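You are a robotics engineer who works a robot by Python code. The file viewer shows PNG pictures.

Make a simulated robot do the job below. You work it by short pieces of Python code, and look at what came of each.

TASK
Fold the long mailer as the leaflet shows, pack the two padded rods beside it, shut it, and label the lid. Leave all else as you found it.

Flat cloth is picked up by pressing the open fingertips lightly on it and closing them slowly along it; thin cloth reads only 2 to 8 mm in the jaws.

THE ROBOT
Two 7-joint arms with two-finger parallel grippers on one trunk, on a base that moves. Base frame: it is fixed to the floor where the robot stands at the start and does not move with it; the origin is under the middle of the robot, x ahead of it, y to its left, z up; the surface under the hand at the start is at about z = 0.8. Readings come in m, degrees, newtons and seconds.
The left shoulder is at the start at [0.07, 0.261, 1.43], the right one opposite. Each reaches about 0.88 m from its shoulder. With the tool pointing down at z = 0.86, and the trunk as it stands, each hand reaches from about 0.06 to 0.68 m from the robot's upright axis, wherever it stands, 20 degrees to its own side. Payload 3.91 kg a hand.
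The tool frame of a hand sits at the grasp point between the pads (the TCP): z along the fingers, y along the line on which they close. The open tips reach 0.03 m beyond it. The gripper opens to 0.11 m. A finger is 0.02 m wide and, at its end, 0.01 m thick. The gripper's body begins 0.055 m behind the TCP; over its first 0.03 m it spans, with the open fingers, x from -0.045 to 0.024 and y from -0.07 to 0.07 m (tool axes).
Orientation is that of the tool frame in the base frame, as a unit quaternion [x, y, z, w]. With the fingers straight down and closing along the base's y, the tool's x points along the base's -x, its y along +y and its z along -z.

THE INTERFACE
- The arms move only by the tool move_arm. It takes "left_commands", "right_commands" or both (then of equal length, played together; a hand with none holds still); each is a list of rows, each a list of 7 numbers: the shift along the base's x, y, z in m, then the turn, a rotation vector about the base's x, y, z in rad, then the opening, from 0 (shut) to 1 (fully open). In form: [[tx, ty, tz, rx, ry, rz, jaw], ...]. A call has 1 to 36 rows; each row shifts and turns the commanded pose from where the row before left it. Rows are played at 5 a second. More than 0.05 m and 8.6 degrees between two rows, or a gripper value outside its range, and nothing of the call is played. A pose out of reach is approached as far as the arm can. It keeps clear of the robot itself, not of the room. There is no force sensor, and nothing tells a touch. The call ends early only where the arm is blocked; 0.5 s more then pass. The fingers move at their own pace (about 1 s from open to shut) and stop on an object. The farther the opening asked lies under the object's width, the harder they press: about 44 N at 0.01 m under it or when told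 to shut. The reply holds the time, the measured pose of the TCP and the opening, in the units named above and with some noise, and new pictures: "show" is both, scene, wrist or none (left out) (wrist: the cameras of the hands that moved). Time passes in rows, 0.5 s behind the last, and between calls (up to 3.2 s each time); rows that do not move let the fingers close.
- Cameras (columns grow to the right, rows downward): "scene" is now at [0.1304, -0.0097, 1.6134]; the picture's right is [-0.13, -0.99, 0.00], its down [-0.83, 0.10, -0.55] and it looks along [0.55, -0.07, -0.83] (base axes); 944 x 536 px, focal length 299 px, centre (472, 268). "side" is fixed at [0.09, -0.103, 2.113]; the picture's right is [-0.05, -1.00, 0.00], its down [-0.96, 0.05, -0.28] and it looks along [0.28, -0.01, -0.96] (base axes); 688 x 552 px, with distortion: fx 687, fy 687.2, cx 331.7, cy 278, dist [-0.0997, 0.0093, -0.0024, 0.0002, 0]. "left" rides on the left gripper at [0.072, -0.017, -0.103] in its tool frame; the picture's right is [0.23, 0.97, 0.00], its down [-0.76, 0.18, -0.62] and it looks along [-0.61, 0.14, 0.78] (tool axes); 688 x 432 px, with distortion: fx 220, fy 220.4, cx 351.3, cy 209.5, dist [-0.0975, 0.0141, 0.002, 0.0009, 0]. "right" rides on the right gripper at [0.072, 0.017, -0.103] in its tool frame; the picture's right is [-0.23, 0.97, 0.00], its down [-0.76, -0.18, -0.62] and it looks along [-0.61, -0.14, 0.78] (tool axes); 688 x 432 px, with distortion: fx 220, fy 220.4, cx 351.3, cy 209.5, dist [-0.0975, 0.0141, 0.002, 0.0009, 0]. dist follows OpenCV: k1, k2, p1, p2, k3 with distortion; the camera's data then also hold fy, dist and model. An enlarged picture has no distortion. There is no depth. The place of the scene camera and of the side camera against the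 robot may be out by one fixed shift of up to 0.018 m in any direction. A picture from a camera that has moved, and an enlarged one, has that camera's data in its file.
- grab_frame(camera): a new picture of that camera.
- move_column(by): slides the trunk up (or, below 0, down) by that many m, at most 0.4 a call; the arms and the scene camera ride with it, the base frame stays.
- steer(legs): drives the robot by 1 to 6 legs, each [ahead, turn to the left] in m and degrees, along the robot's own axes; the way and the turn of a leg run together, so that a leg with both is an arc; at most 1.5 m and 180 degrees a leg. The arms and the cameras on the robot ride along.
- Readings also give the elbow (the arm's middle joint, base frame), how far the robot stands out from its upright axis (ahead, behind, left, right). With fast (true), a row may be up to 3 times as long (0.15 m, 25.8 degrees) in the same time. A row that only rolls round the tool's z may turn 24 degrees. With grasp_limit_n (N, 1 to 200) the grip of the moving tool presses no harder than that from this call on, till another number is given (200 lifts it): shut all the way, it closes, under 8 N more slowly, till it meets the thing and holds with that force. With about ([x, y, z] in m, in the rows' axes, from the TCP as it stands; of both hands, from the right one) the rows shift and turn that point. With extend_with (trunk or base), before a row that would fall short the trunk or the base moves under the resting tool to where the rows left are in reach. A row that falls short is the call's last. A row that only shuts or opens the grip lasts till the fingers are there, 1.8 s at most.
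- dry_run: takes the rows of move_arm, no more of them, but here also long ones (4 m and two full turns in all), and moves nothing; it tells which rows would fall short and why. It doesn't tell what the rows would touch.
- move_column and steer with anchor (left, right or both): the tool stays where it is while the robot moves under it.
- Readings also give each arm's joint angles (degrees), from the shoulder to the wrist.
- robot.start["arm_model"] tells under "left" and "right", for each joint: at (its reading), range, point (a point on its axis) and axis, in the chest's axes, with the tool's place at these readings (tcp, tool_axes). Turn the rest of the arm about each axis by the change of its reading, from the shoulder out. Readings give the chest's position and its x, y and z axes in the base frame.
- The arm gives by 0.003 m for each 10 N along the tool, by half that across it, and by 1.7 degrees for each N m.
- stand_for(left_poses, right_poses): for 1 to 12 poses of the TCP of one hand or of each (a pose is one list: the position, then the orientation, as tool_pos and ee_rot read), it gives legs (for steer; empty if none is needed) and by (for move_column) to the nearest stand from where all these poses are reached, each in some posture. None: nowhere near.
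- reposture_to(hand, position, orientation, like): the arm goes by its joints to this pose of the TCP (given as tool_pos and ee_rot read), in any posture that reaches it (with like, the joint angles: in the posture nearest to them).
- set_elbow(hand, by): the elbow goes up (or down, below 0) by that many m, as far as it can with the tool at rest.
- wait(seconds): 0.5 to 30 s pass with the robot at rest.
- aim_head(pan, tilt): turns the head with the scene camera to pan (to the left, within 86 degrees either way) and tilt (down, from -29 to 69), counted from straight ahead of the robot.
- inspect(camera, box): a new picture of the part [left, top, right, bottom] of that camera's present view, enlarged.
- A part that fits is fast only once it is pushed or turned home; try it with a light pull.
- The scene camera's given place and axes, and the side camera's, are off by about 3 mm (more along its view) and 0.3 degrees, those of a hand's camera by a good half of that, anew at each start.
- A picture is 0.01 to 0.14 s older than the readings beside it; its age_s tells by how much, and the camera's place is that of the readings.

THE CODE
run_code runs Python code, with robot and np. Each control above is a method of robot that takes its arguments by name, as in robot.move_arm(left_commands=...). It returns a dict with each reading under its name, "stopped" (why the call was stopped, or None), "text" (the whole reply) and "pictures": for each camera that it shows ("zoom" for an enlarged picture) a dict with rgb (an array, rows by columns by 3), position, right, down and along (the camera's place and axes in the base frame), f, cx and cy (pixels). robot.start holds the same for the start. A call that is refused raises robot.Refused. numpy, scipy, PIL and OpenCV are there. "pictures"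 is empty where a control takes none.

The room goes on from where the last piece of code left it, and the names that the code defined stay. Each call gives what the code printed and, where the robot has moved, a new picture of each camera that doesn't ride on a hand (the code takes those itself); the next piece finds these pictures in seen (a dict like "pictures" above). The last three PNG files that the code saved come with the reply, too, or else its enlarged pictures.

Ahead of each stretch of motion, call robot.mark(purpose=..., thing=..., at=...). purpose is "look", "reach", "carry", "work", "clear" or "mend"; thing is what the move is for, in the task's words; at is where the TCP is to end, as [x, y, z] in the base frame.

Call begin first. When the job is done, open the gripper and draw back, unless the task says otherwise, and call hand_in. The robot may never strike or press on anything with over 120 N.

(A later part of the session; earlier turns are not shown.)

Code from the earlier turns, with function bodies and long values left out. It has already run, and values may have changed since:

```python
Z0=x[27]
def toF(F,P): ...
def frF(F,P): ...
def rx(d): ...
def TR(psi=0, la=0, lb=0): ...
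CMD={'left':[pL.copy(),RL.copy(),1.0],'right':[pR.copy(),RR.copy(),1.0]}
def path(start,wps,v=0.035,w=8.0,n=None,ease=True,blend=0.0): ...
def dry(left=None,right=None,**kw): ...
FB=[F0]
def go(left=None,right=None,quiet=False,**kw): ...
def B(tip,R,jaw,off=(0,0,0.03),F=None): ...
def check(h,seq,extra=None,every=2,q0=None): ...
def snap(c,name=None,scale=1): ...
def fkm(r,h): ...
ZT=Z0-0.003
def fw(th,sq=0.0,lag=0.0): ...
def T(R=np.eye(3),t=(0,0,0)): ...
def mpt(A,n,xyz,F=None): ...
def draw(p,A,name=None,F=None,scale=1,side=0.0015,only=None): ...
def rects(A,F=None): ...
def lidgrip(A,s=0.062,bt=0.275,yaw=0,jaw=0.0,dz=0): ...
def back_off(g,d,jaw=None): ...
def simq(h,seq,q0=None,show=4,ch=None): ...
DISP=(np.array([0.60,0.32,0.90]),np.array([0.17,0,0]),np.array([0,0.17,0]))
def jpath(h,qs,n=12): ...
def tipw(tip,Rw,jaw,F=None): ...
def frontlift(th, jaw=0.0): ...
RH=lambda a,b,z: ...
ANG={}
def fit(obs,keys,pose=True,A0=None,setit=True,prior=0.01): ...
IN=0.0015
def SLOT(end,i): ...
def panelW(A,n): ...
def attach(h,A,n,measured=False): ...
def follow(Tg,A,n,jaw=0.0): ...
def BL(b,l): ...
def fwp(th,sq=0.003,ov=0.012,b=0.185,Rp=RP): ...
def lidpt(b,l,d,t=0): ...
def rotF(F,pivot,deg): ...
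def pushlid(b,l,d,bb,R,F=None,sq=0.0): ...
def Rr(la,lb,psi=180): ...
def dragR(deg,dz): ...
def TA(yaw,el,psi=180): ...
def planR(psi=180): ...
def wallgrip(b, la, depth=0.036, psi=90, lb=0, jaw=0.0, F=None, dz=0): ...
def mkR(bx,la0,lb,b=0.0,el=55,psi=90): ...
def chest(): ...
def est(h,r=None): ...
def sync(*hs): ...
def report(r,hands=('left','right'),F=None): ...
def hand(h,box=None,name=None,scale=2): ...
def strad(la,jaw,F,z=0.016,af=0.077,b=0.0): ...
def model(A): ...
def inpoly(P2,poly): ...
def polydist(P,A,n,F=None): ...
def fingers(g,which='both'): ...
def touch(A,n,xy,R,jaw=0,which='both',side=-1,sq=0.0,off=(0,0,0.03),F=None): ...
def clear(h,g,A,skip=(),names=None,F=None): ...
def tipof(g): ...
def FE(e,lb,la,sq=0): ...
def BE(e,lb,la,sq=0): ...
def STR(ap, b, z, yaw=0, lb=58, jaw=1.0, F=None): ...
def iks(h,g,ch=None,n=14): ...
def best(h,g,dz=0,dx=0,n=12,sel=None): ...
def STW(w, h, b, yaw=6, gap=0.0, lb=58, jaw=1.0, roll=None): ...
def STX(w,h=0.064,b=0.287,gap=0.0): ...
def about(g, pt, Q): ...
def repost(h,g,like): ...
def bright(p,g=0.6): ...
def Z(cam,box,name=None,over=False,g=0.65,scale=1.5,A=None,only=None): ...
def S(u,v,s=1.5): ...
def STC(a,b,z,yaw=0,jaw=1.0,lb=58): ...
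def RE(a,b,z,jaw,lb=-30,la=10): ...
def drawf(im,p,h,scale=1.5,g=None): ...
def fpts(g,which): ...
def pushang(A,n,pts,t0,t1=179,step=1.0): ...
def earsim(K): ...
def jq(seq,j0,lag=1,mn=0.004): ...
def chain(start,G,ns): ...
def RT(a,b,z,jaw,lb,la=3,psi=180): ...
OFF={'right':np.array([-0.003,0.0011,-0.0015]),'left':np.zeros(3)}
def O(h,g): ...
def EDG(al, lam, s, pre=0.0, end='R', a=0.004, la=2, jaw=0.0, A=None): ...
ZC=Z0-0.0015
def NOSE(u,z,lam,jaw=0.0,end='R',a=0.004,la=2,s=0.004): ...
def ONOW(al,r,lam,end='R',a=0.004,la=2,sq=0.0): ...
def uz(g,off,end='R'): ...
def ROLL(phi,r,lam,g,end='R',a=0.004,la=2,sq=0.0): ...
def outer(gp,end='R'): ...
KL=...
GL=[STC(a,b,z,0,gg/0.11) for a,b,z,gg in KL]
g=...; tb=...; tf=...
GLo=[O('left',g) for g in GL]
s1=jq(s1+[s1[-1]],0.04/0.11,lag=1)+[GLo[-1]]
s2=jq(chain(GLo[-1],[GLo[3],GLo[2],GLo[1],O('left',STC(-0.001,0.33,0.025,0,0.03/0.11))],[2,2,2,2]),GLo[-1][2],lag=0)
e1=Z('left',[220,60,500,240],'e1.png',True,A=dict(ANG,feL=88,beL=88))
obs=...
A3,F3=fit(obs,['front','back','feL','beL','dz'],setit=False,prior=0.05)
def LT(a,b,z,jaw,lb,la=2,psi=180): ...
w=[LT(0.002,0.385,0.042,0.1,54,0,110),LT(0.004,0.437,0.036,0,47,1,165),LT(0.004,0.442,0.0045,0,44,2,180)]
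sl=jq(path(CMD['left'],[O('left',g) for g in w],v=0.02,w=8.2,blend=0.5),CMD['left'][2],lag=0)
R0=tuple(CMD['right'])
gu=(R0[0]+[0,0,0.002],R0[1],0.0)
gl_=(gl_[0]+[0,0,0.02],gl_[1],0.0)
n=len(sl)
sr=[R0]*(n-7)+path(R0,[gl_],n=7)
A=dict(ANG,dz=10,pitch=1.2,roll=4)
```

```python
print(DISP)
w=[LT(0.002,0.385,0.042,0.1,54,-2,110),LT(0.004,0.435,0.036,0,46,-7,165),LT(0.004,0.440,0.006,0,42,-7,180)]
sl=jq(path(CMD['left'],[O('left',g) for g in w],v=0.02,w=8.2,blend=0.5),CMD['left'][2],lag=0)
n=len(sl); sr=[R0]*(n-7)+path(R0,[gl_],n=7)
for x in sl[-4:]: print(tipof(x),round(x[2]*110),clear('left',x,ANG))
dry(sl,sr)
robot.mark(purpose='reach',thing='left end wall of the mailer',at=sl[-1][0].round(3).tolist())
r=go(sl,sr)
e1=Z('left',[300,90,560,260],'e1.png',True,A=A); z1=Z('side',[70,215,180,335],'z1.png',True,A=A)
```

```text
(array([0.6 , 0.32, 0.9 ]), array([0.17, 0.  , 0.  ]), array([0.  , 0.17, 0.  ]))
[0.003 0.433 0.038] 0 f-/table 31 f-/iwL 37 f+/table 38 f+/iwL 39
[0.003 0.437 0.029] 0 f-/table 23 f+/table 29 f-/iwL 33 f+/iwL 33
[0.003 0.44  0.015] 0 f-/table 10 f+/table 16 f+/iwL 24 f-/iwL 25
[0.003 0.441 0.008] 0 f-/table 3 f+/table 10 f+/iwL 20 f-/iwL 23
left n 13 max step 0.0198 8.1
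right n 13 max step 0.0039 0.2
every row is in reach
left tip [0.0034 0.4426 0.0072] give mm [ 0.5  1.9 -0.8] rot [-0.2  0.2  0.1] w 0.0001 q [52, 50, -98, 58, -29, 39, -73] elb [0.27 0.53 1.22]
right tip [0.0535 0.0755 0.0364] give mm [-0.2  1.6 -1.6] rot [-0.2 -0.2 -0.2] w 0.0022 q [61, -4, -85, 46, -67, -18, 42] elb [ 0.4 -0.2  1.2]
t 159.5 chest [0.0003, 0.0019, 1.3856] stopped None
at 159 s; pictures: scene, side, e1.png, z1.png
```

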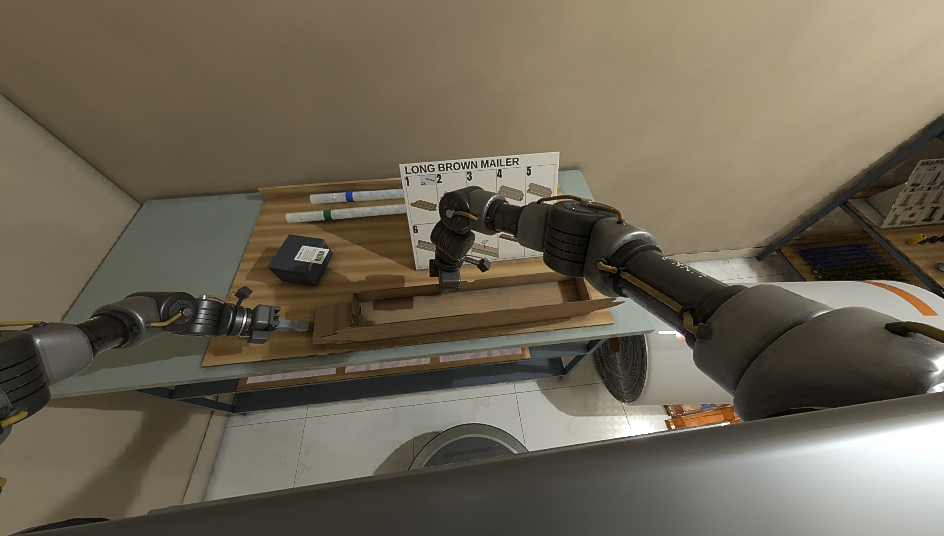

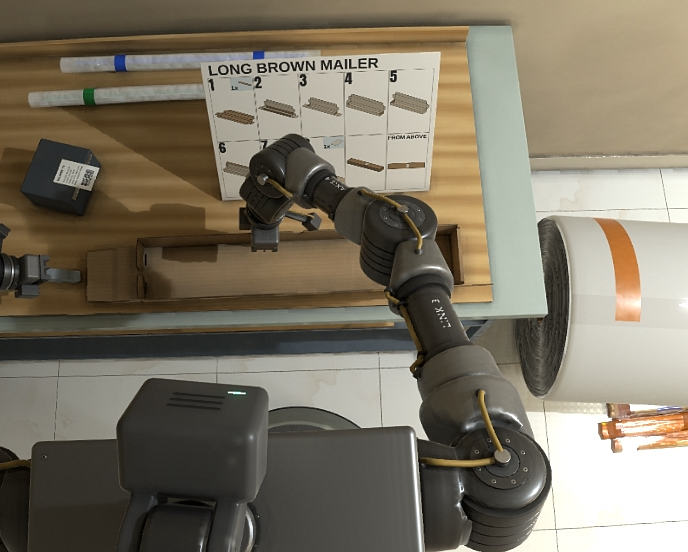

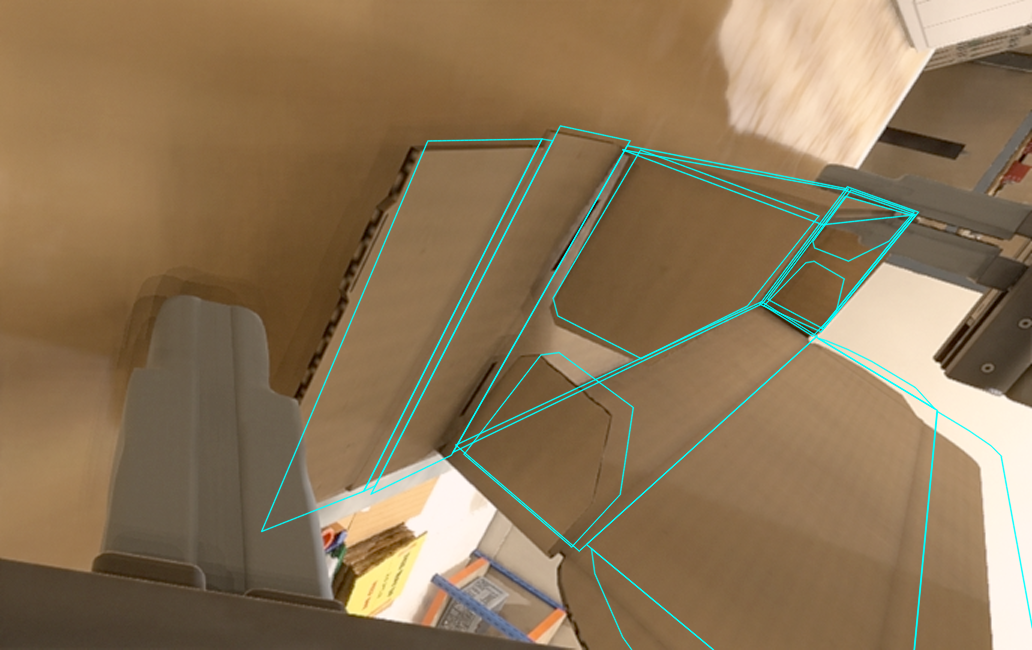

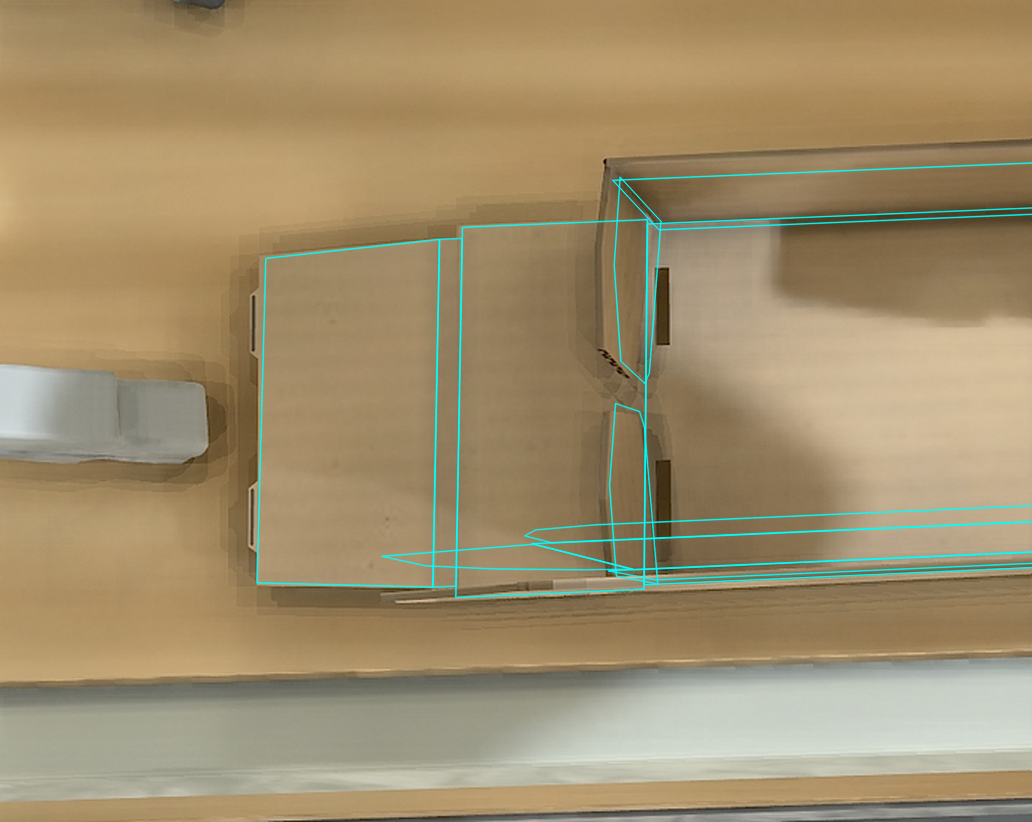

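```python
obs=[(e1,S(417,149),'iwL',(0.0475,0.0495,IN)),(e1,S(554,131),'owL',(0.0543,0.053,IN)),(e1,S(350,488),'owL',(-0.0543,0.053,IN)),(e1,S(611,414),'beL',(-0.035,0.049,-IN)),(e1,S(552,555),'back',(-0.053,0.305,0)),(e1,S(443,451),'back',(-0.002,0.305,0)),(e1,S(549,310),'feL',(0.004,0.045,-IN)),
(z1,S(261,256),'iwL',(0.0475,0.0495,IN)),(z1,S(257,583),'iwL',(-0.0475,0.0495,IN)),(z1,S(662,268),*SLOT('L',0)),(z1,S(662,345),*SLOT('L',1)),(z1,S(664,461),*SLOT('L',2)),(z1,S(605,161),'front',(0.0525,0.305,0)),(z1,S(382,597),'sfL',(-0.084,0.043,0))]
A3,F3=fit(obs,['front','back','dz','roll'],A0=A,setit=False,prior=0.05); print(toF(FB[0],mpt(A3,'iwL',(0.004,0.0495,-IN),F3))-[0,0,Z0])
OFF['left']=np.array([-0.0005,0.0,0.002])
jw=0.04/0.11
def NL(u,z,lam,jaw=0.0,la=2): return NOSE(u,z,lam,jaw,'L',0.004,la)
G0=[NL(0.108,0.0175,42,0,-7),NL(0.088,0.024,43,0,-6),NL(0.068,0.042,42,0,-3),NL(0.054,0.058,39,0.02/0.11,-1),NL(0.038,0.067,37,0.035/0.11,1),NL(0.012,0.075,35,jw),NL(-0.008,0.076,35,jw),ROLL(52,0.015,35,0.04,'L')[0]]
print(uz(CMD['left'],(0,0.01,0.026),'L'),uz(CMD['left'],(0,-0.01,0.026),'L'))
for g in G0: print(outer(g,'L'),round((fpts(g,'both')[:,2].min()-ZT)*1000,1))
G=[O('left',g) for g in G0]
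sl=jq(chain(CMD['left'],G,[2,2,3,2,2,3,2,2]),0.0,lag=0)
gd=(R0[0]+[0,0,-0.003],R0[1],0.0); c=tuple(CMD['right']); sr=[c]*3+path(c,[gd],n=6)
print([round(s[2]*110) for s in sl]); check('left',sl); dry(sl,sr)
```

```text
shift mm [-1.2  2.1] yaw -0.19 {'front': 82.7, 'back': 81.8, 'dz': 5.1, 'roll': 6.7} res mm [1.2 0.7 1.1 0.6 0.6 1.6 2.4 1.3 1.3 1.2 1.1 1.  1.1 0.7]
[0.0037 0.4188 0.0175]
[0.128  0.0191] [0.1429 0.0058]
[0.1128 0.0079] 3.5
[0.0926 0.0143] 10.0
[0.0728 0.0323] 28.5
[0.0748 0.036 ] 32.7
[0.0715 0.0367] 33.6
[0.0507 0.043 ] 40.0
[0.0307 0.044 ] 41.0
[0.0223 0.0442] 41.2
[0, 0, 0, 0, 0, 0, 0, 10, 20, 28, 35, 35, 40, 40, 40, 40, 40, 40]
left end q [ 61.  46. -97.  79. -42.  17. -59.] elbow [0.32  0.511 1.245]
  f--z 0.001@0; f+-z 0.007@0
left n 18 max step 0.0103 1.8
right n 18 max step 0.0055 0.3
every row is in reach
at 159 s; pictures: scene, side
```

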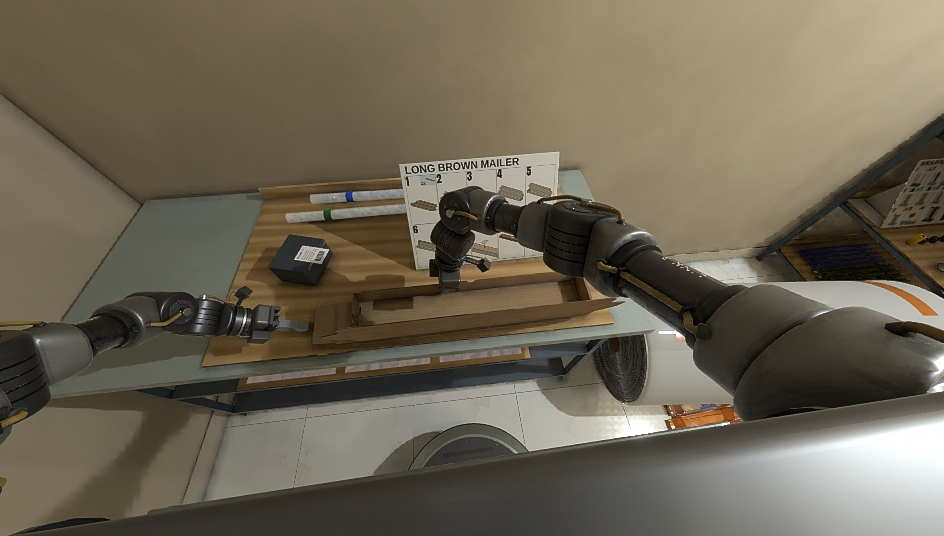

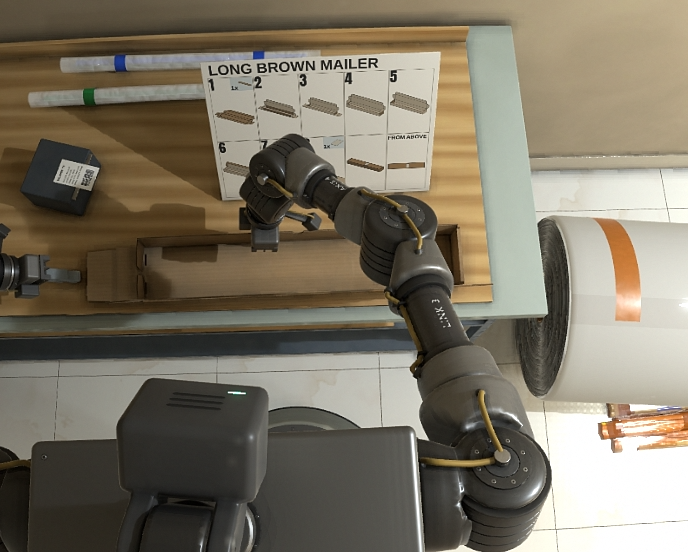

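```python
G0[0]=NL(0.104,0.014,42,0,-7); G0[1]=NL(0.088,0.027,43,0,-6); G0[2]=NL(0.069,0.044,42,0,-3)
G=[O('left',g) for g in G0]; g1=O('left',NL(0.122,0.014,42,0,-7))
sl=jq(chain(CMD['left'],[g1]+G,[2,2,2,3,2,2,3,2,2]),0.0,lag=0)
cu=about(c,[0.053,0.075,Z0+0.055],rx(0.4)); cu=(cu[0]+[0,0,0.005],cu[1],0.0)
sr=path(c,[cu],n=2,ease=False)+[cu]*3+path(cu,[gd],n=7)
dry(sl,sr)
robot.mark(purpose='work',thing='left end wall of the mailer',at=sl[-1][0].round(3).tolist())
r=go(sl,sr)
A=ROLL(52,0.015,35,0.04,'L')[1]
e1=Z('left',[250,70,570,280],'e1.png',True,A=A); z1=Z('side',[90,215,200,335],'z1.png',True,A=A)
```

```text
left n 20 max step 0.0101 1.8
right n 20 max step 0.0054 0.3
every row is in reach
left tip [0.0045 0.3154 0.057 ] give mm [1.  1.4 0.9] rot [ 0.3 -0.   0.1] w 0.0392 q [62, 46, -99, 79, -42, 18, -59] elb [0.32 0.51 1.25]
right tip [0.054  0.0732 0.0178] give mm [ 0.4 -0.6  4.8] rot [ 0.3 -0.1 -0.1] w 0.0021 q [61, -6, -89, 41, -64, -15, 41] elb [ 0.4  -0.19  1.21]
t 163.9 chest [-0.0002, 0.0011, 1.3863] stopped None
at 164 s; pictures: scene, side, e1.png, z1.png
```

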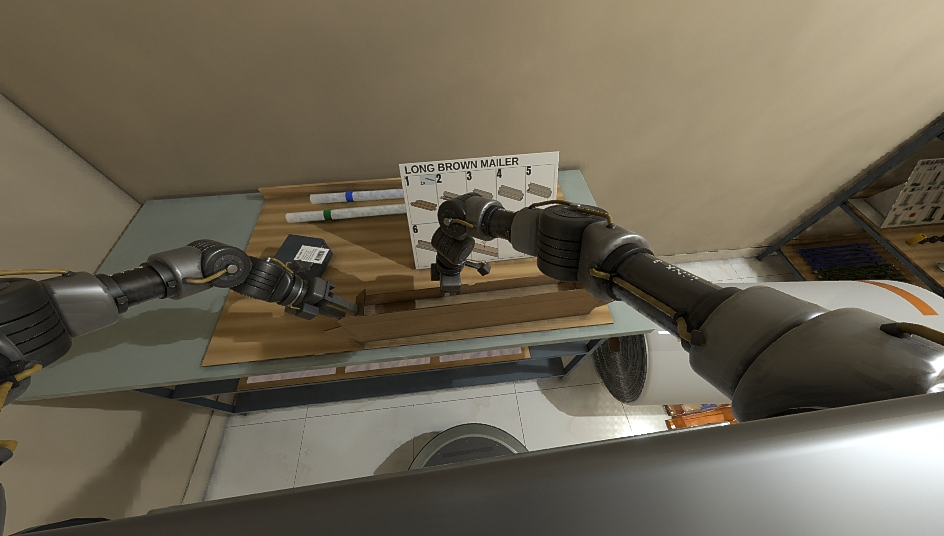

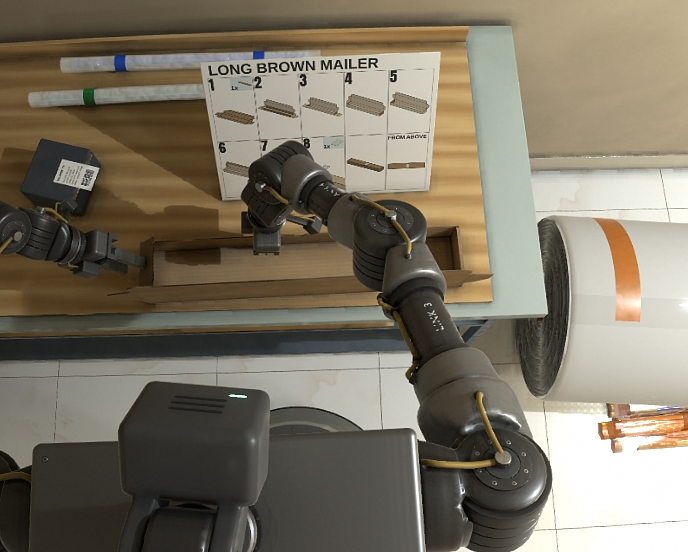

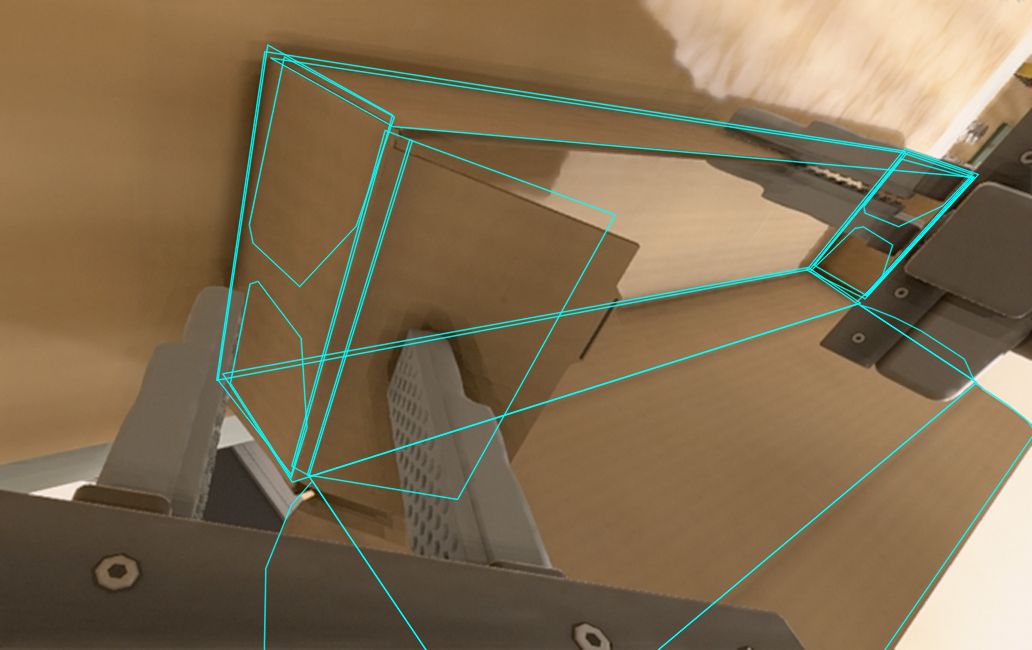

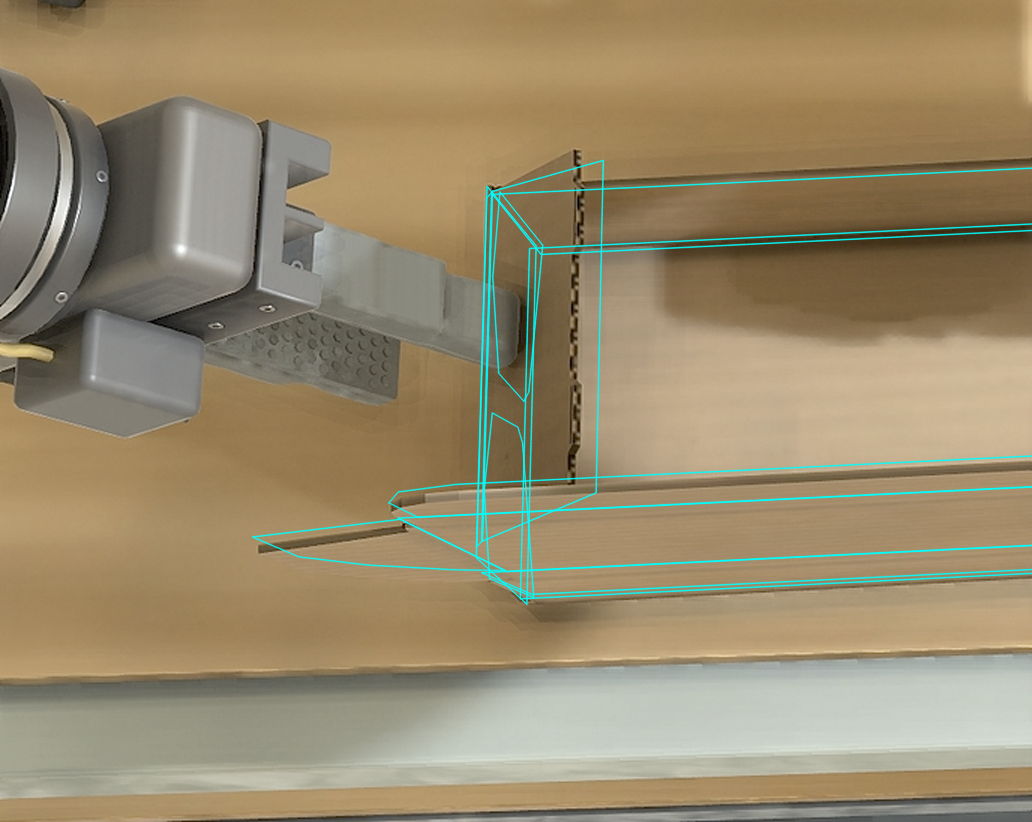

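```python
obs=[(e1,S(399,130),'front',(0.0525,0.305,0)),(e1,S(639,245),'iwL',(0.0475,0.0495,0)),(e1,S(396,149),'stL',(0.051,0,-IN)),(e1,S(303,494),'back',(-0.053,0.305,0)),(e1,S(265,57),'owL',(0.0543,0,-IN))]
A3,F3=fit(obs,['dz','iwL'],A0=dict(A,stL=22,iwL=20),setit=False,prior=0.003); print(toF(FB[0],frF(F3,[0,0.305,0])))
obs=[(z1,S(259,549),'sfL',(-0.084,0.043,0)),(z1,S(404,526),'lid',(-0.103,0.298,0)),(z1,S(576,151),'iwL',(0.0475,0.0495,0)),(z1,S(492,187),'owL',(0.0543,0.053,0)),(z1,S(529,602),'back',(0,0.305,-IN))]
A4,F4=fit(obs,['back','iwL'],A0=dict(A,stL=22,iwL=20),setit=False,prior=0.003); print(toF(FB[0],frF(F4,[0,0.305,0])))
OFF['left']=np.array([-0.001,-0.002,0.001])
KC=[(66,0.019,34,0.040),(80,0.023,31,0.040),(95,0.027,27,0.040),(110,0.029,21,0.040),(125,0.031,15,0.040)]
G0=[ROLL(*k,'L')[0] for k in KC]
for k,g in zip(KC,G0): print(k,outer(g,'L'),clear('left',g,ROLL(*k,'L')[1],skip=('iwL','owL','stL','feL','beL')))
G=[O('left',g) for g in G0]
sl=chain(CMD['left'],G,[2,2,2,2,2]); check('left',sl); dry(sl)
robot.mark(purpose='work',thing='left inner wall of the mailer',at=sl[-1][0].round(3).tolist())
r=go(sl)
A=ROLL(*KC[-1],'L')[1]
e1=Z('left',[250,90,490,250],'e1.png',True,A=A); z1=Z('side',[110,215,220,335],'z1.png',True,A=A)
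```

```text
shift mm [ 0.5 -1.4] yaw 0.43 {'dz': 3.8, 'iwL': 20.6} res mm [1.8 0.  1.2 1.  0.5]
[-0.0017  0.3036  0.    ]
shift mm [-1.  -1.5] yaw -0.22 {'back': 81.7, 'iwL': 20.6} res mm [1.  0.8 0.1 1.4 2.1]
[0.0002 0.3035 0.    ]
(66, 0.019, 34, 0.04) [0.0161 0.0437] body/sfL 30 body/lid 34 body/tuck 36 f-/table 39
(80, 0.023, 31, 0.04) [0.0107 0.0422] body/sfL 30 body/lid 33 body/tuck 33 f-/table 38
(95, 0.027, 27, 0.04) [0.0062 0.0384] body/sfL 29 body/lid 31 body/tuck 33 f-/table 35
(110, 0.029, 21, 0.04) [0.006  0.0343] body/sfL 28 body/lid 30 f-/table 32 f-/base 32
(125, 0.031, 15, 0.04) [0.0076 0.0295] body/sfL 28 f-/table 28 f-/base 29 body/lid 29
left end q [  66.   36. -103.   83.  -51.   -4.  -47.] elbow [0.362 0.461 1.25 ]
  
left n 10 max step 0.0045 3.0
every row is in reach
left tip [0.0024 0.2926 0.0366] give mm [-0.8 -1.6  2.4] rot [-0.2 -0.3  0.1] w 0.0398 q [66, 37, -102, 84, -51, -4, -47] elb [0.36 0.46 1.25]
right tip [0.0533 0.0723 0.0181] give mm [-0.4 -1.5  5. ] rot [ 0.3 -0.2 -0.2] w 0.0021 q [61, -6, -89, 41, -64, -15, 41] elb [ 0.4  -0.19  1.2 ]
t 166.2 chest [-0.0022, -0.0022, 1.3867] stopped None
at 166 s; pictures: scene, side, e1.png, z1.png
```

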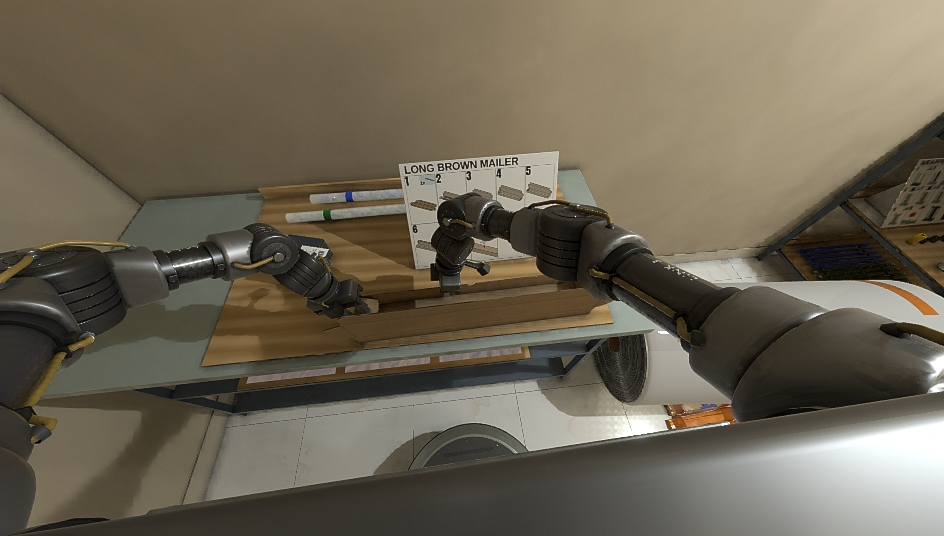

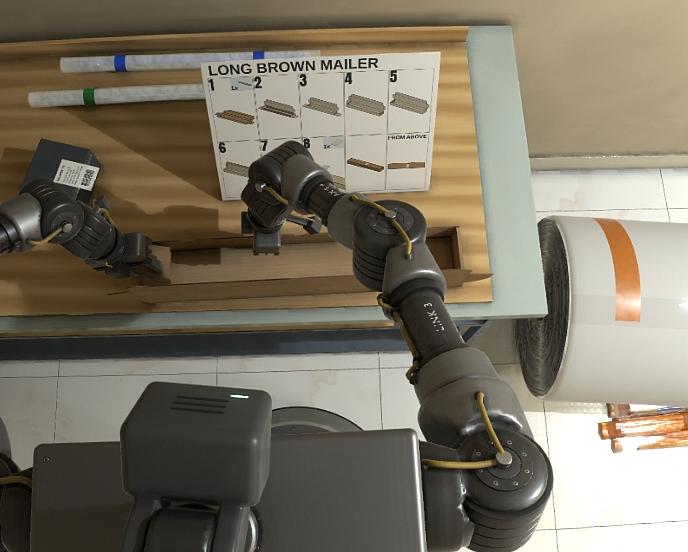

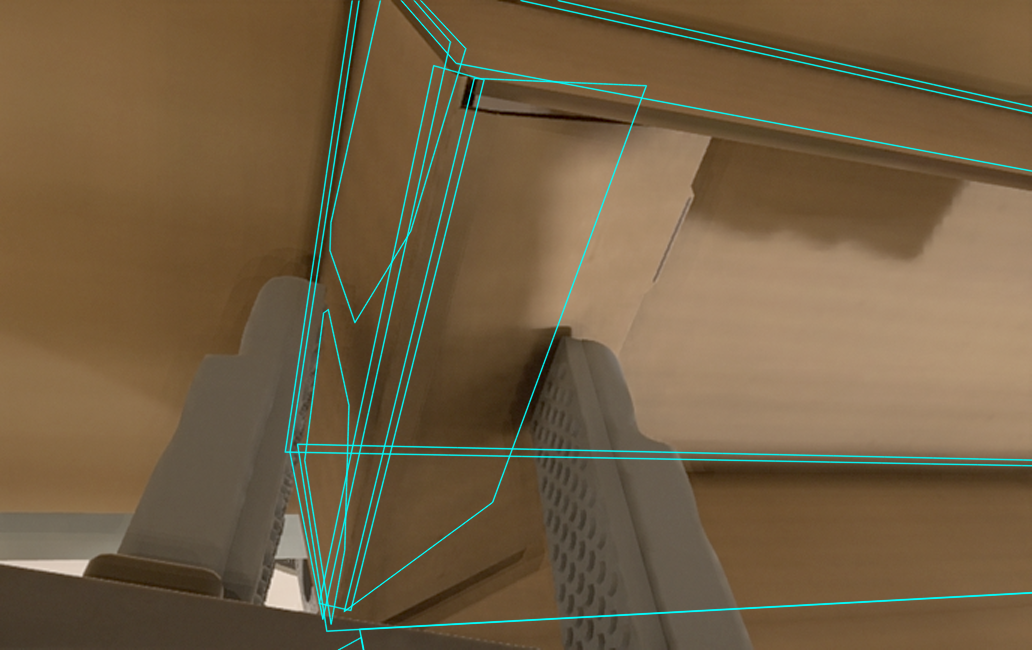

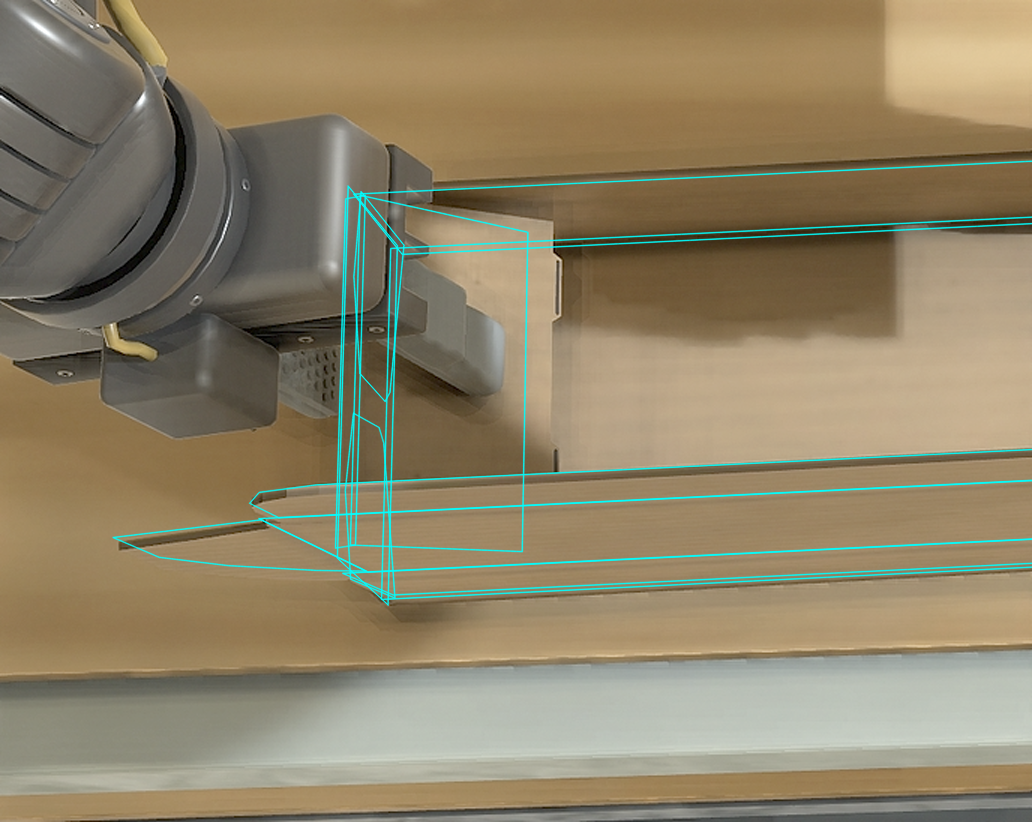

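```python
OFF['left']=np.array([-0.001,-0.0012,0.0])
KC=[(140,0.033,9,0.035),(160,0.035,3,0.026),(174,0.037,0,0.017)]
G0=[ROLL(*k,'L')[0] for k in KC]; gE=B([0.004,0.3048,ZC+0.0165],TR(180,2,0),0.008/0.11); G0.append(gE)
G=[O('left',g) for g in G0]
sl=chain(CMD['left'],G,[2,2,2,2]); sl=jq(sl+[sl[-1]],jw,lag=1); sl.append((sl[-1][0],sl[-1][1],0.0))
print([round(s[2]*110) for s in sl]); check('left',sl); dry(sl)
robot.mark(purpose='work',thing='left inner wall of the mailer',at=sl[-1][0].round(3).tolist())
r=go(sl)
e1=Z('left',[270,100,470,260],'e1.png'); e2=Z('right',[300,170,400,240],'e2.png')
```

```text
[40, 40, 35, 30, 26, 22, 17, 13, 8, 0]
left end q [  67.   28. -107.   79.  -60.  -13.  -40.] elbow [0.386 0.408 1.245]
  f+-z 0.014@5; f--z 0.014@5
left n 10 max step 0.0038 3.0
every row is in reach
left tip [0.0026 0.3028 0.0186] give mm [-0.4 -1.   3.6] rot [ 0.4 -0.1  0.1] w 0.0073 q [68, 28, -107, 80, -61, -13, -39] elb [0.39 0.41 1.25]
right tip [0.0532 0.0724 0.0179] give mm [-0.6 -1.4  4.9] rot [ 0.3 -0.2 -0.2] w 0.0021 q [61, -6, -89, 41, -64, -15, 41] elb [ 0.4  -0.19  1.2 ]
t 174.0 chest [-0.0022, -0.0018, 1.3867] stopped None
at 174 s; pictures: scene, side, e1.png, e2.png
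```

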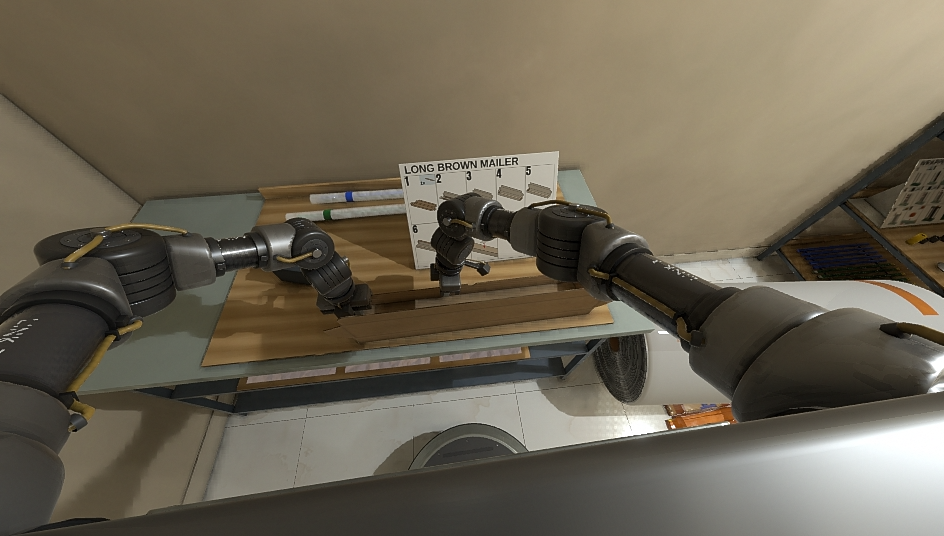

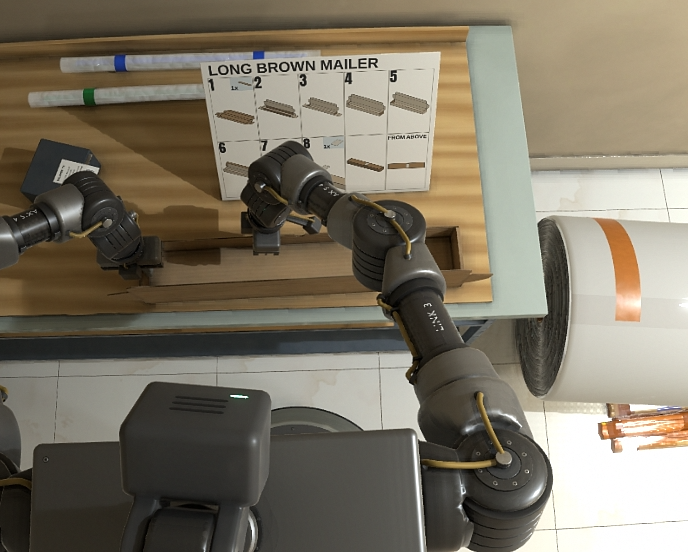

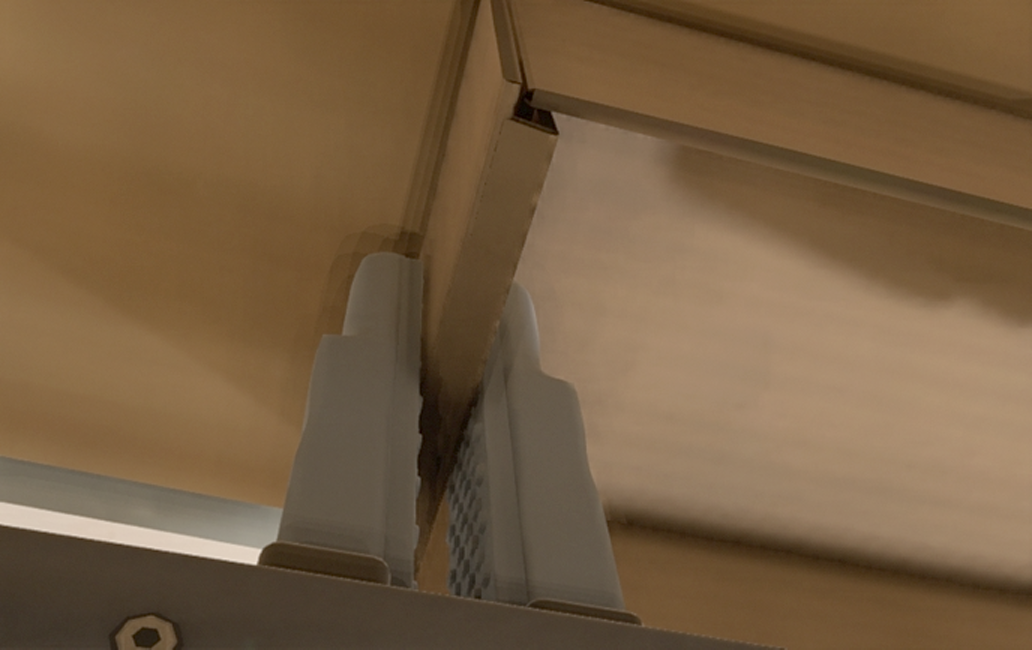

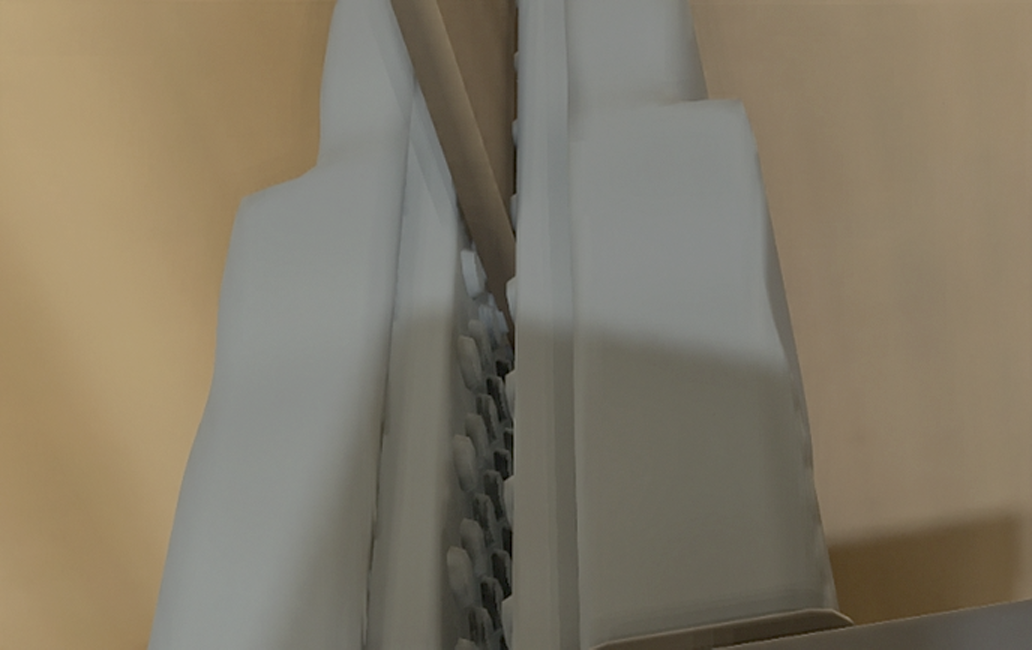

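```python
g=tuple(CMD['left']); gp=(g[0]+[0,0,-0.005],g[1],0.0); gu=(g[0]+[0,0,0.003],g[1],0.0)
sl=path(g,[gp],n=3,ease=False)+[gp]+path(gp,[gu],n=2,ease=False)+[(gu[0],gu[1],0.03/0.11)]
robot.mark(purpose='work',thing='left inner wall of the mailer (tabs into slots)',at=gp[0].round(3).tolist())
r=go(sl)
ANG.update(owL=90,stL=90,iwL=90,feL=90,beL=90)
e1=Z('left',[270,100,470,260],'e1.png',True); z1=Z('side',[0,30,340,230],'z1.png',scale=2); z2=Z('scene',[260,160,430,300],'z2.png',scale=1.5)
```

```text
left tip [0.003  0.3021 0.0183] give mm [-0.1 -1.5  0.3] rot [ 0.  -0.2  0.2] w 0.0303 q [67, 28, -106, 80, -61, -13, -39] elb [0.39 0.41 1.24]
right tip [0.0531 0.0726 0.018 ] give mm [-0.6 -1.2  5. ] rot [ 0.3 -0.2 -0.2] w 0.0021 q [61, -6, -89, 41, -64, -15, 41] elb [ 0.4  -0.19  1.2 ]
t 176.7 chest [-0.0019, -0.0018, 1.3867] stopped None
at 177 s; pictures: scene, side, e1.png, z1.png, z2.png
```

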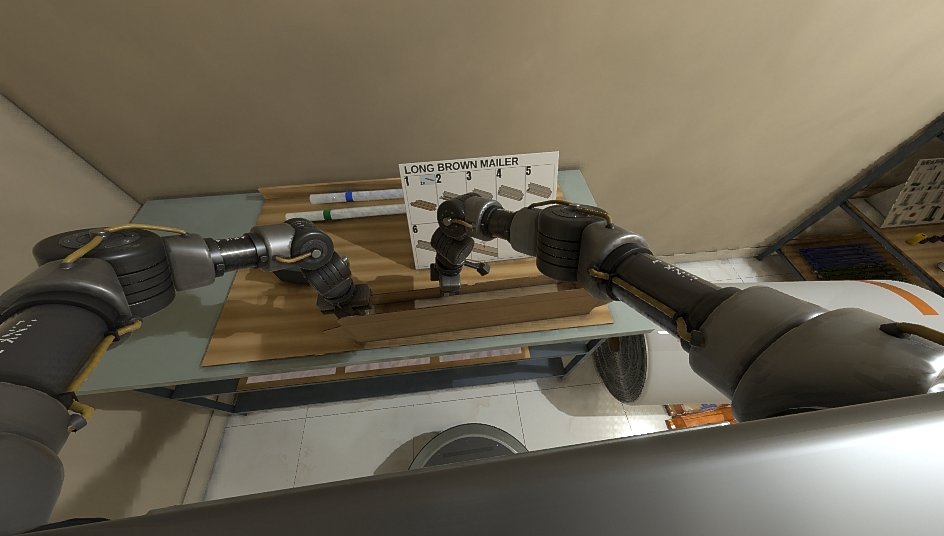

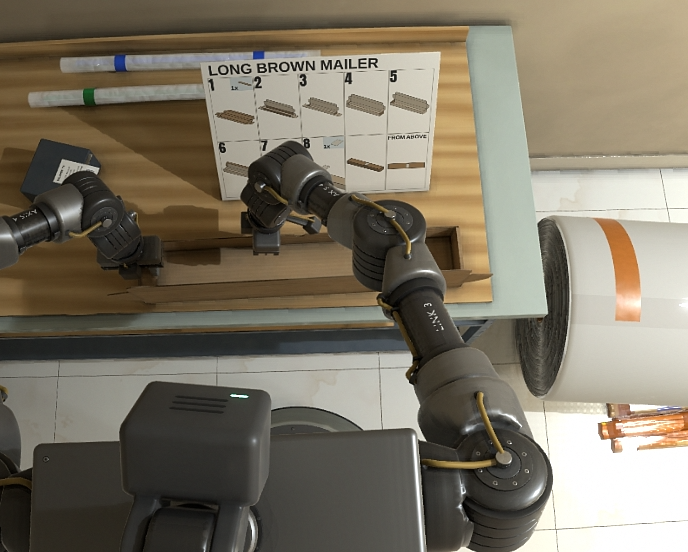

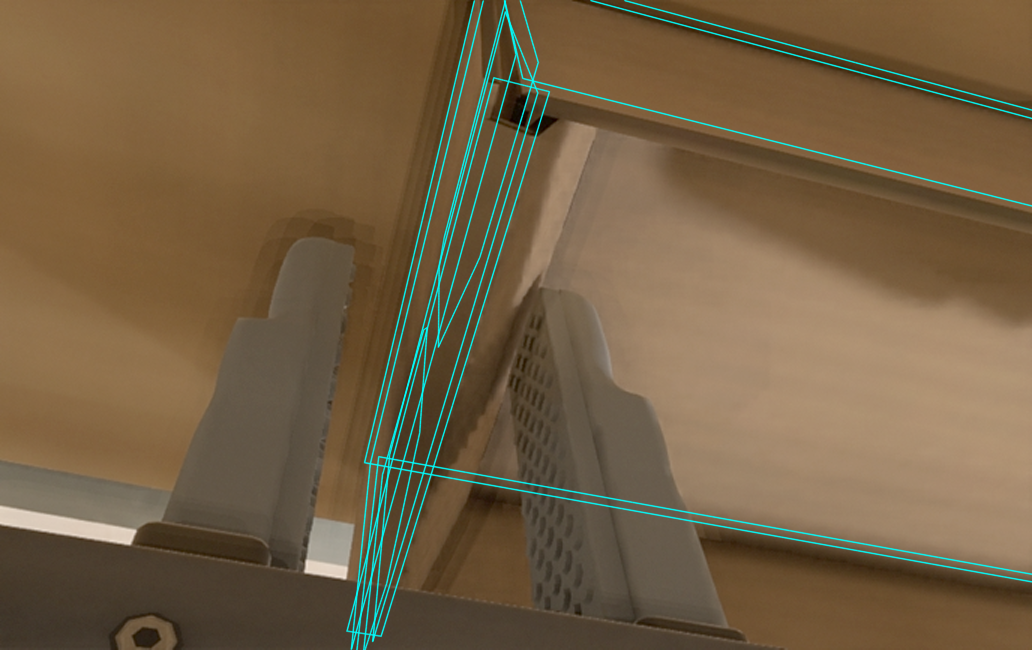

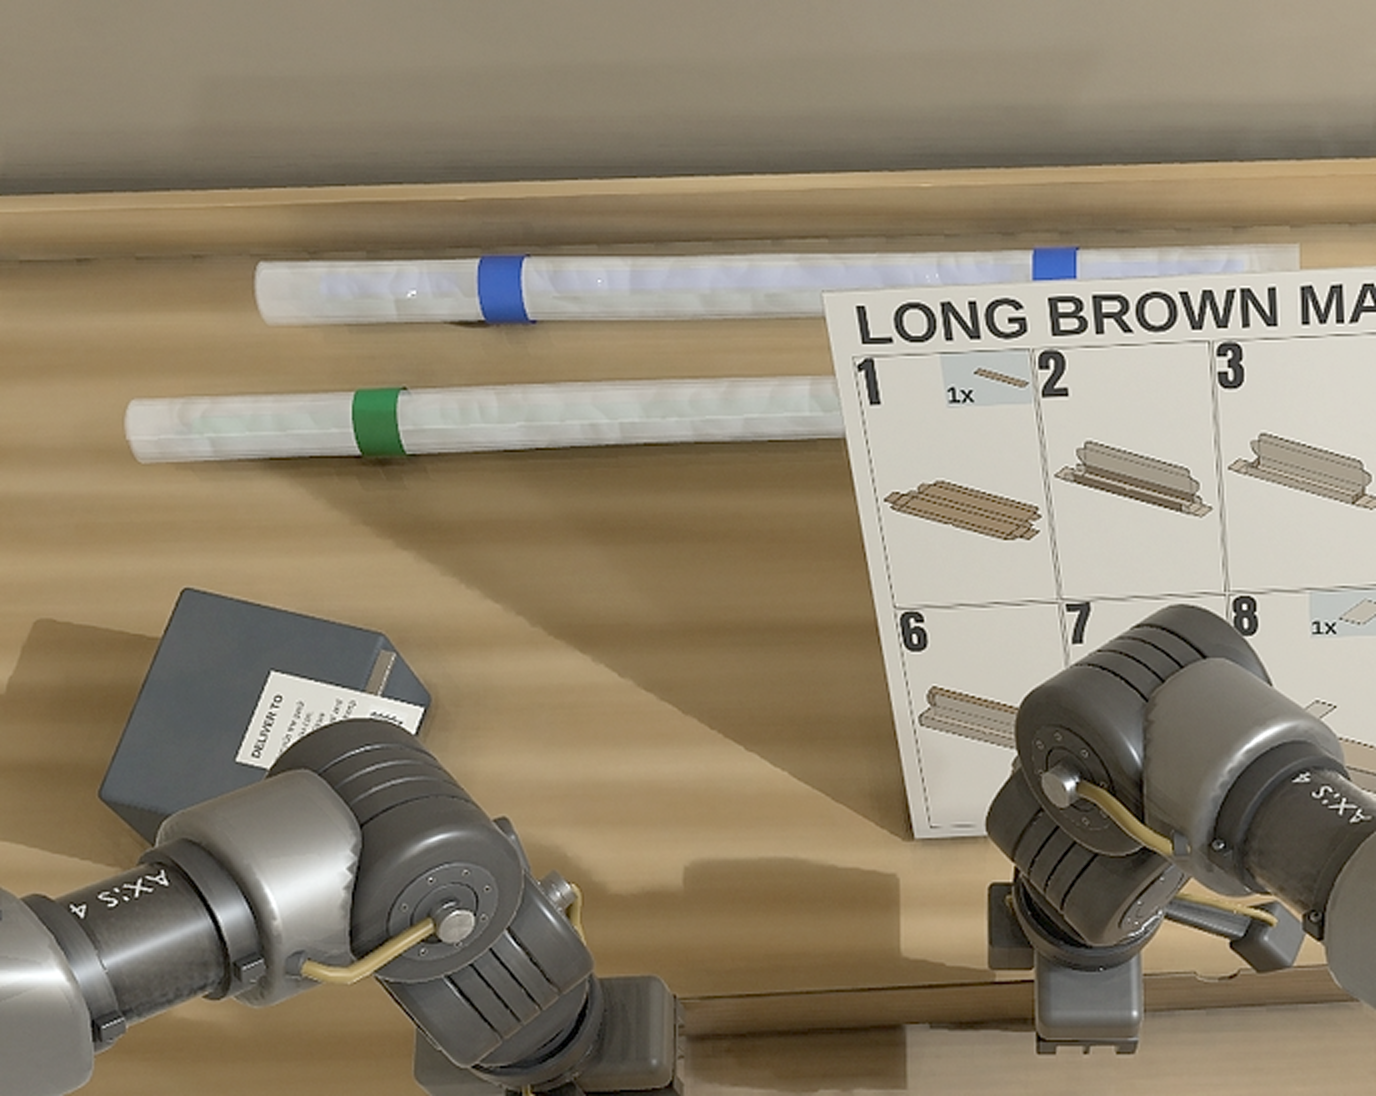

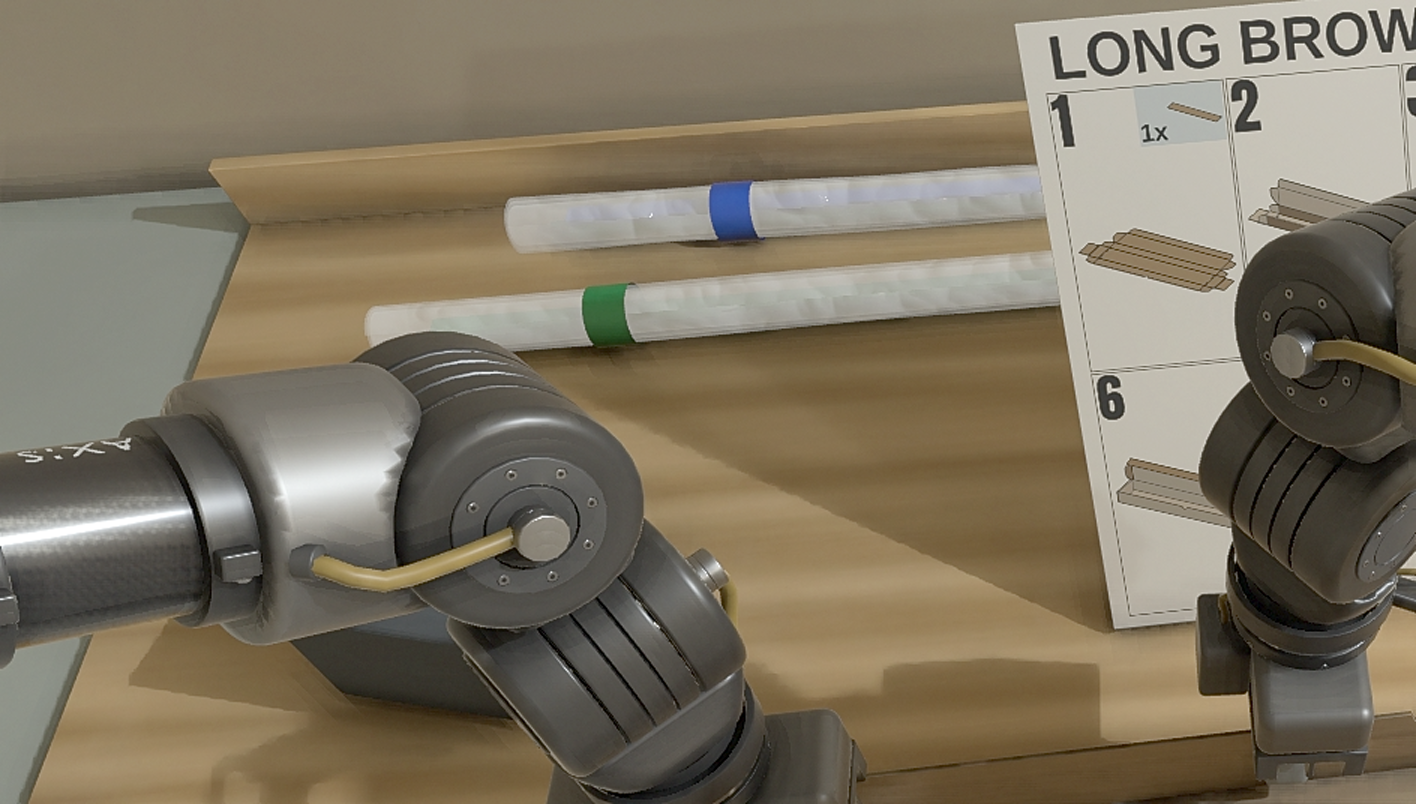

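```python
e1=Z('left',[345,100,405,140],'e1.png',g=0.45); e3=Z('left',[310,190,410,260],'e3.png',g=0.45); z3=Z('scene',[335,295,385,345],'z3.png',g=0.5)
```

```text
at 177 s; pictures: e1.png, e3.png, z3.png
```

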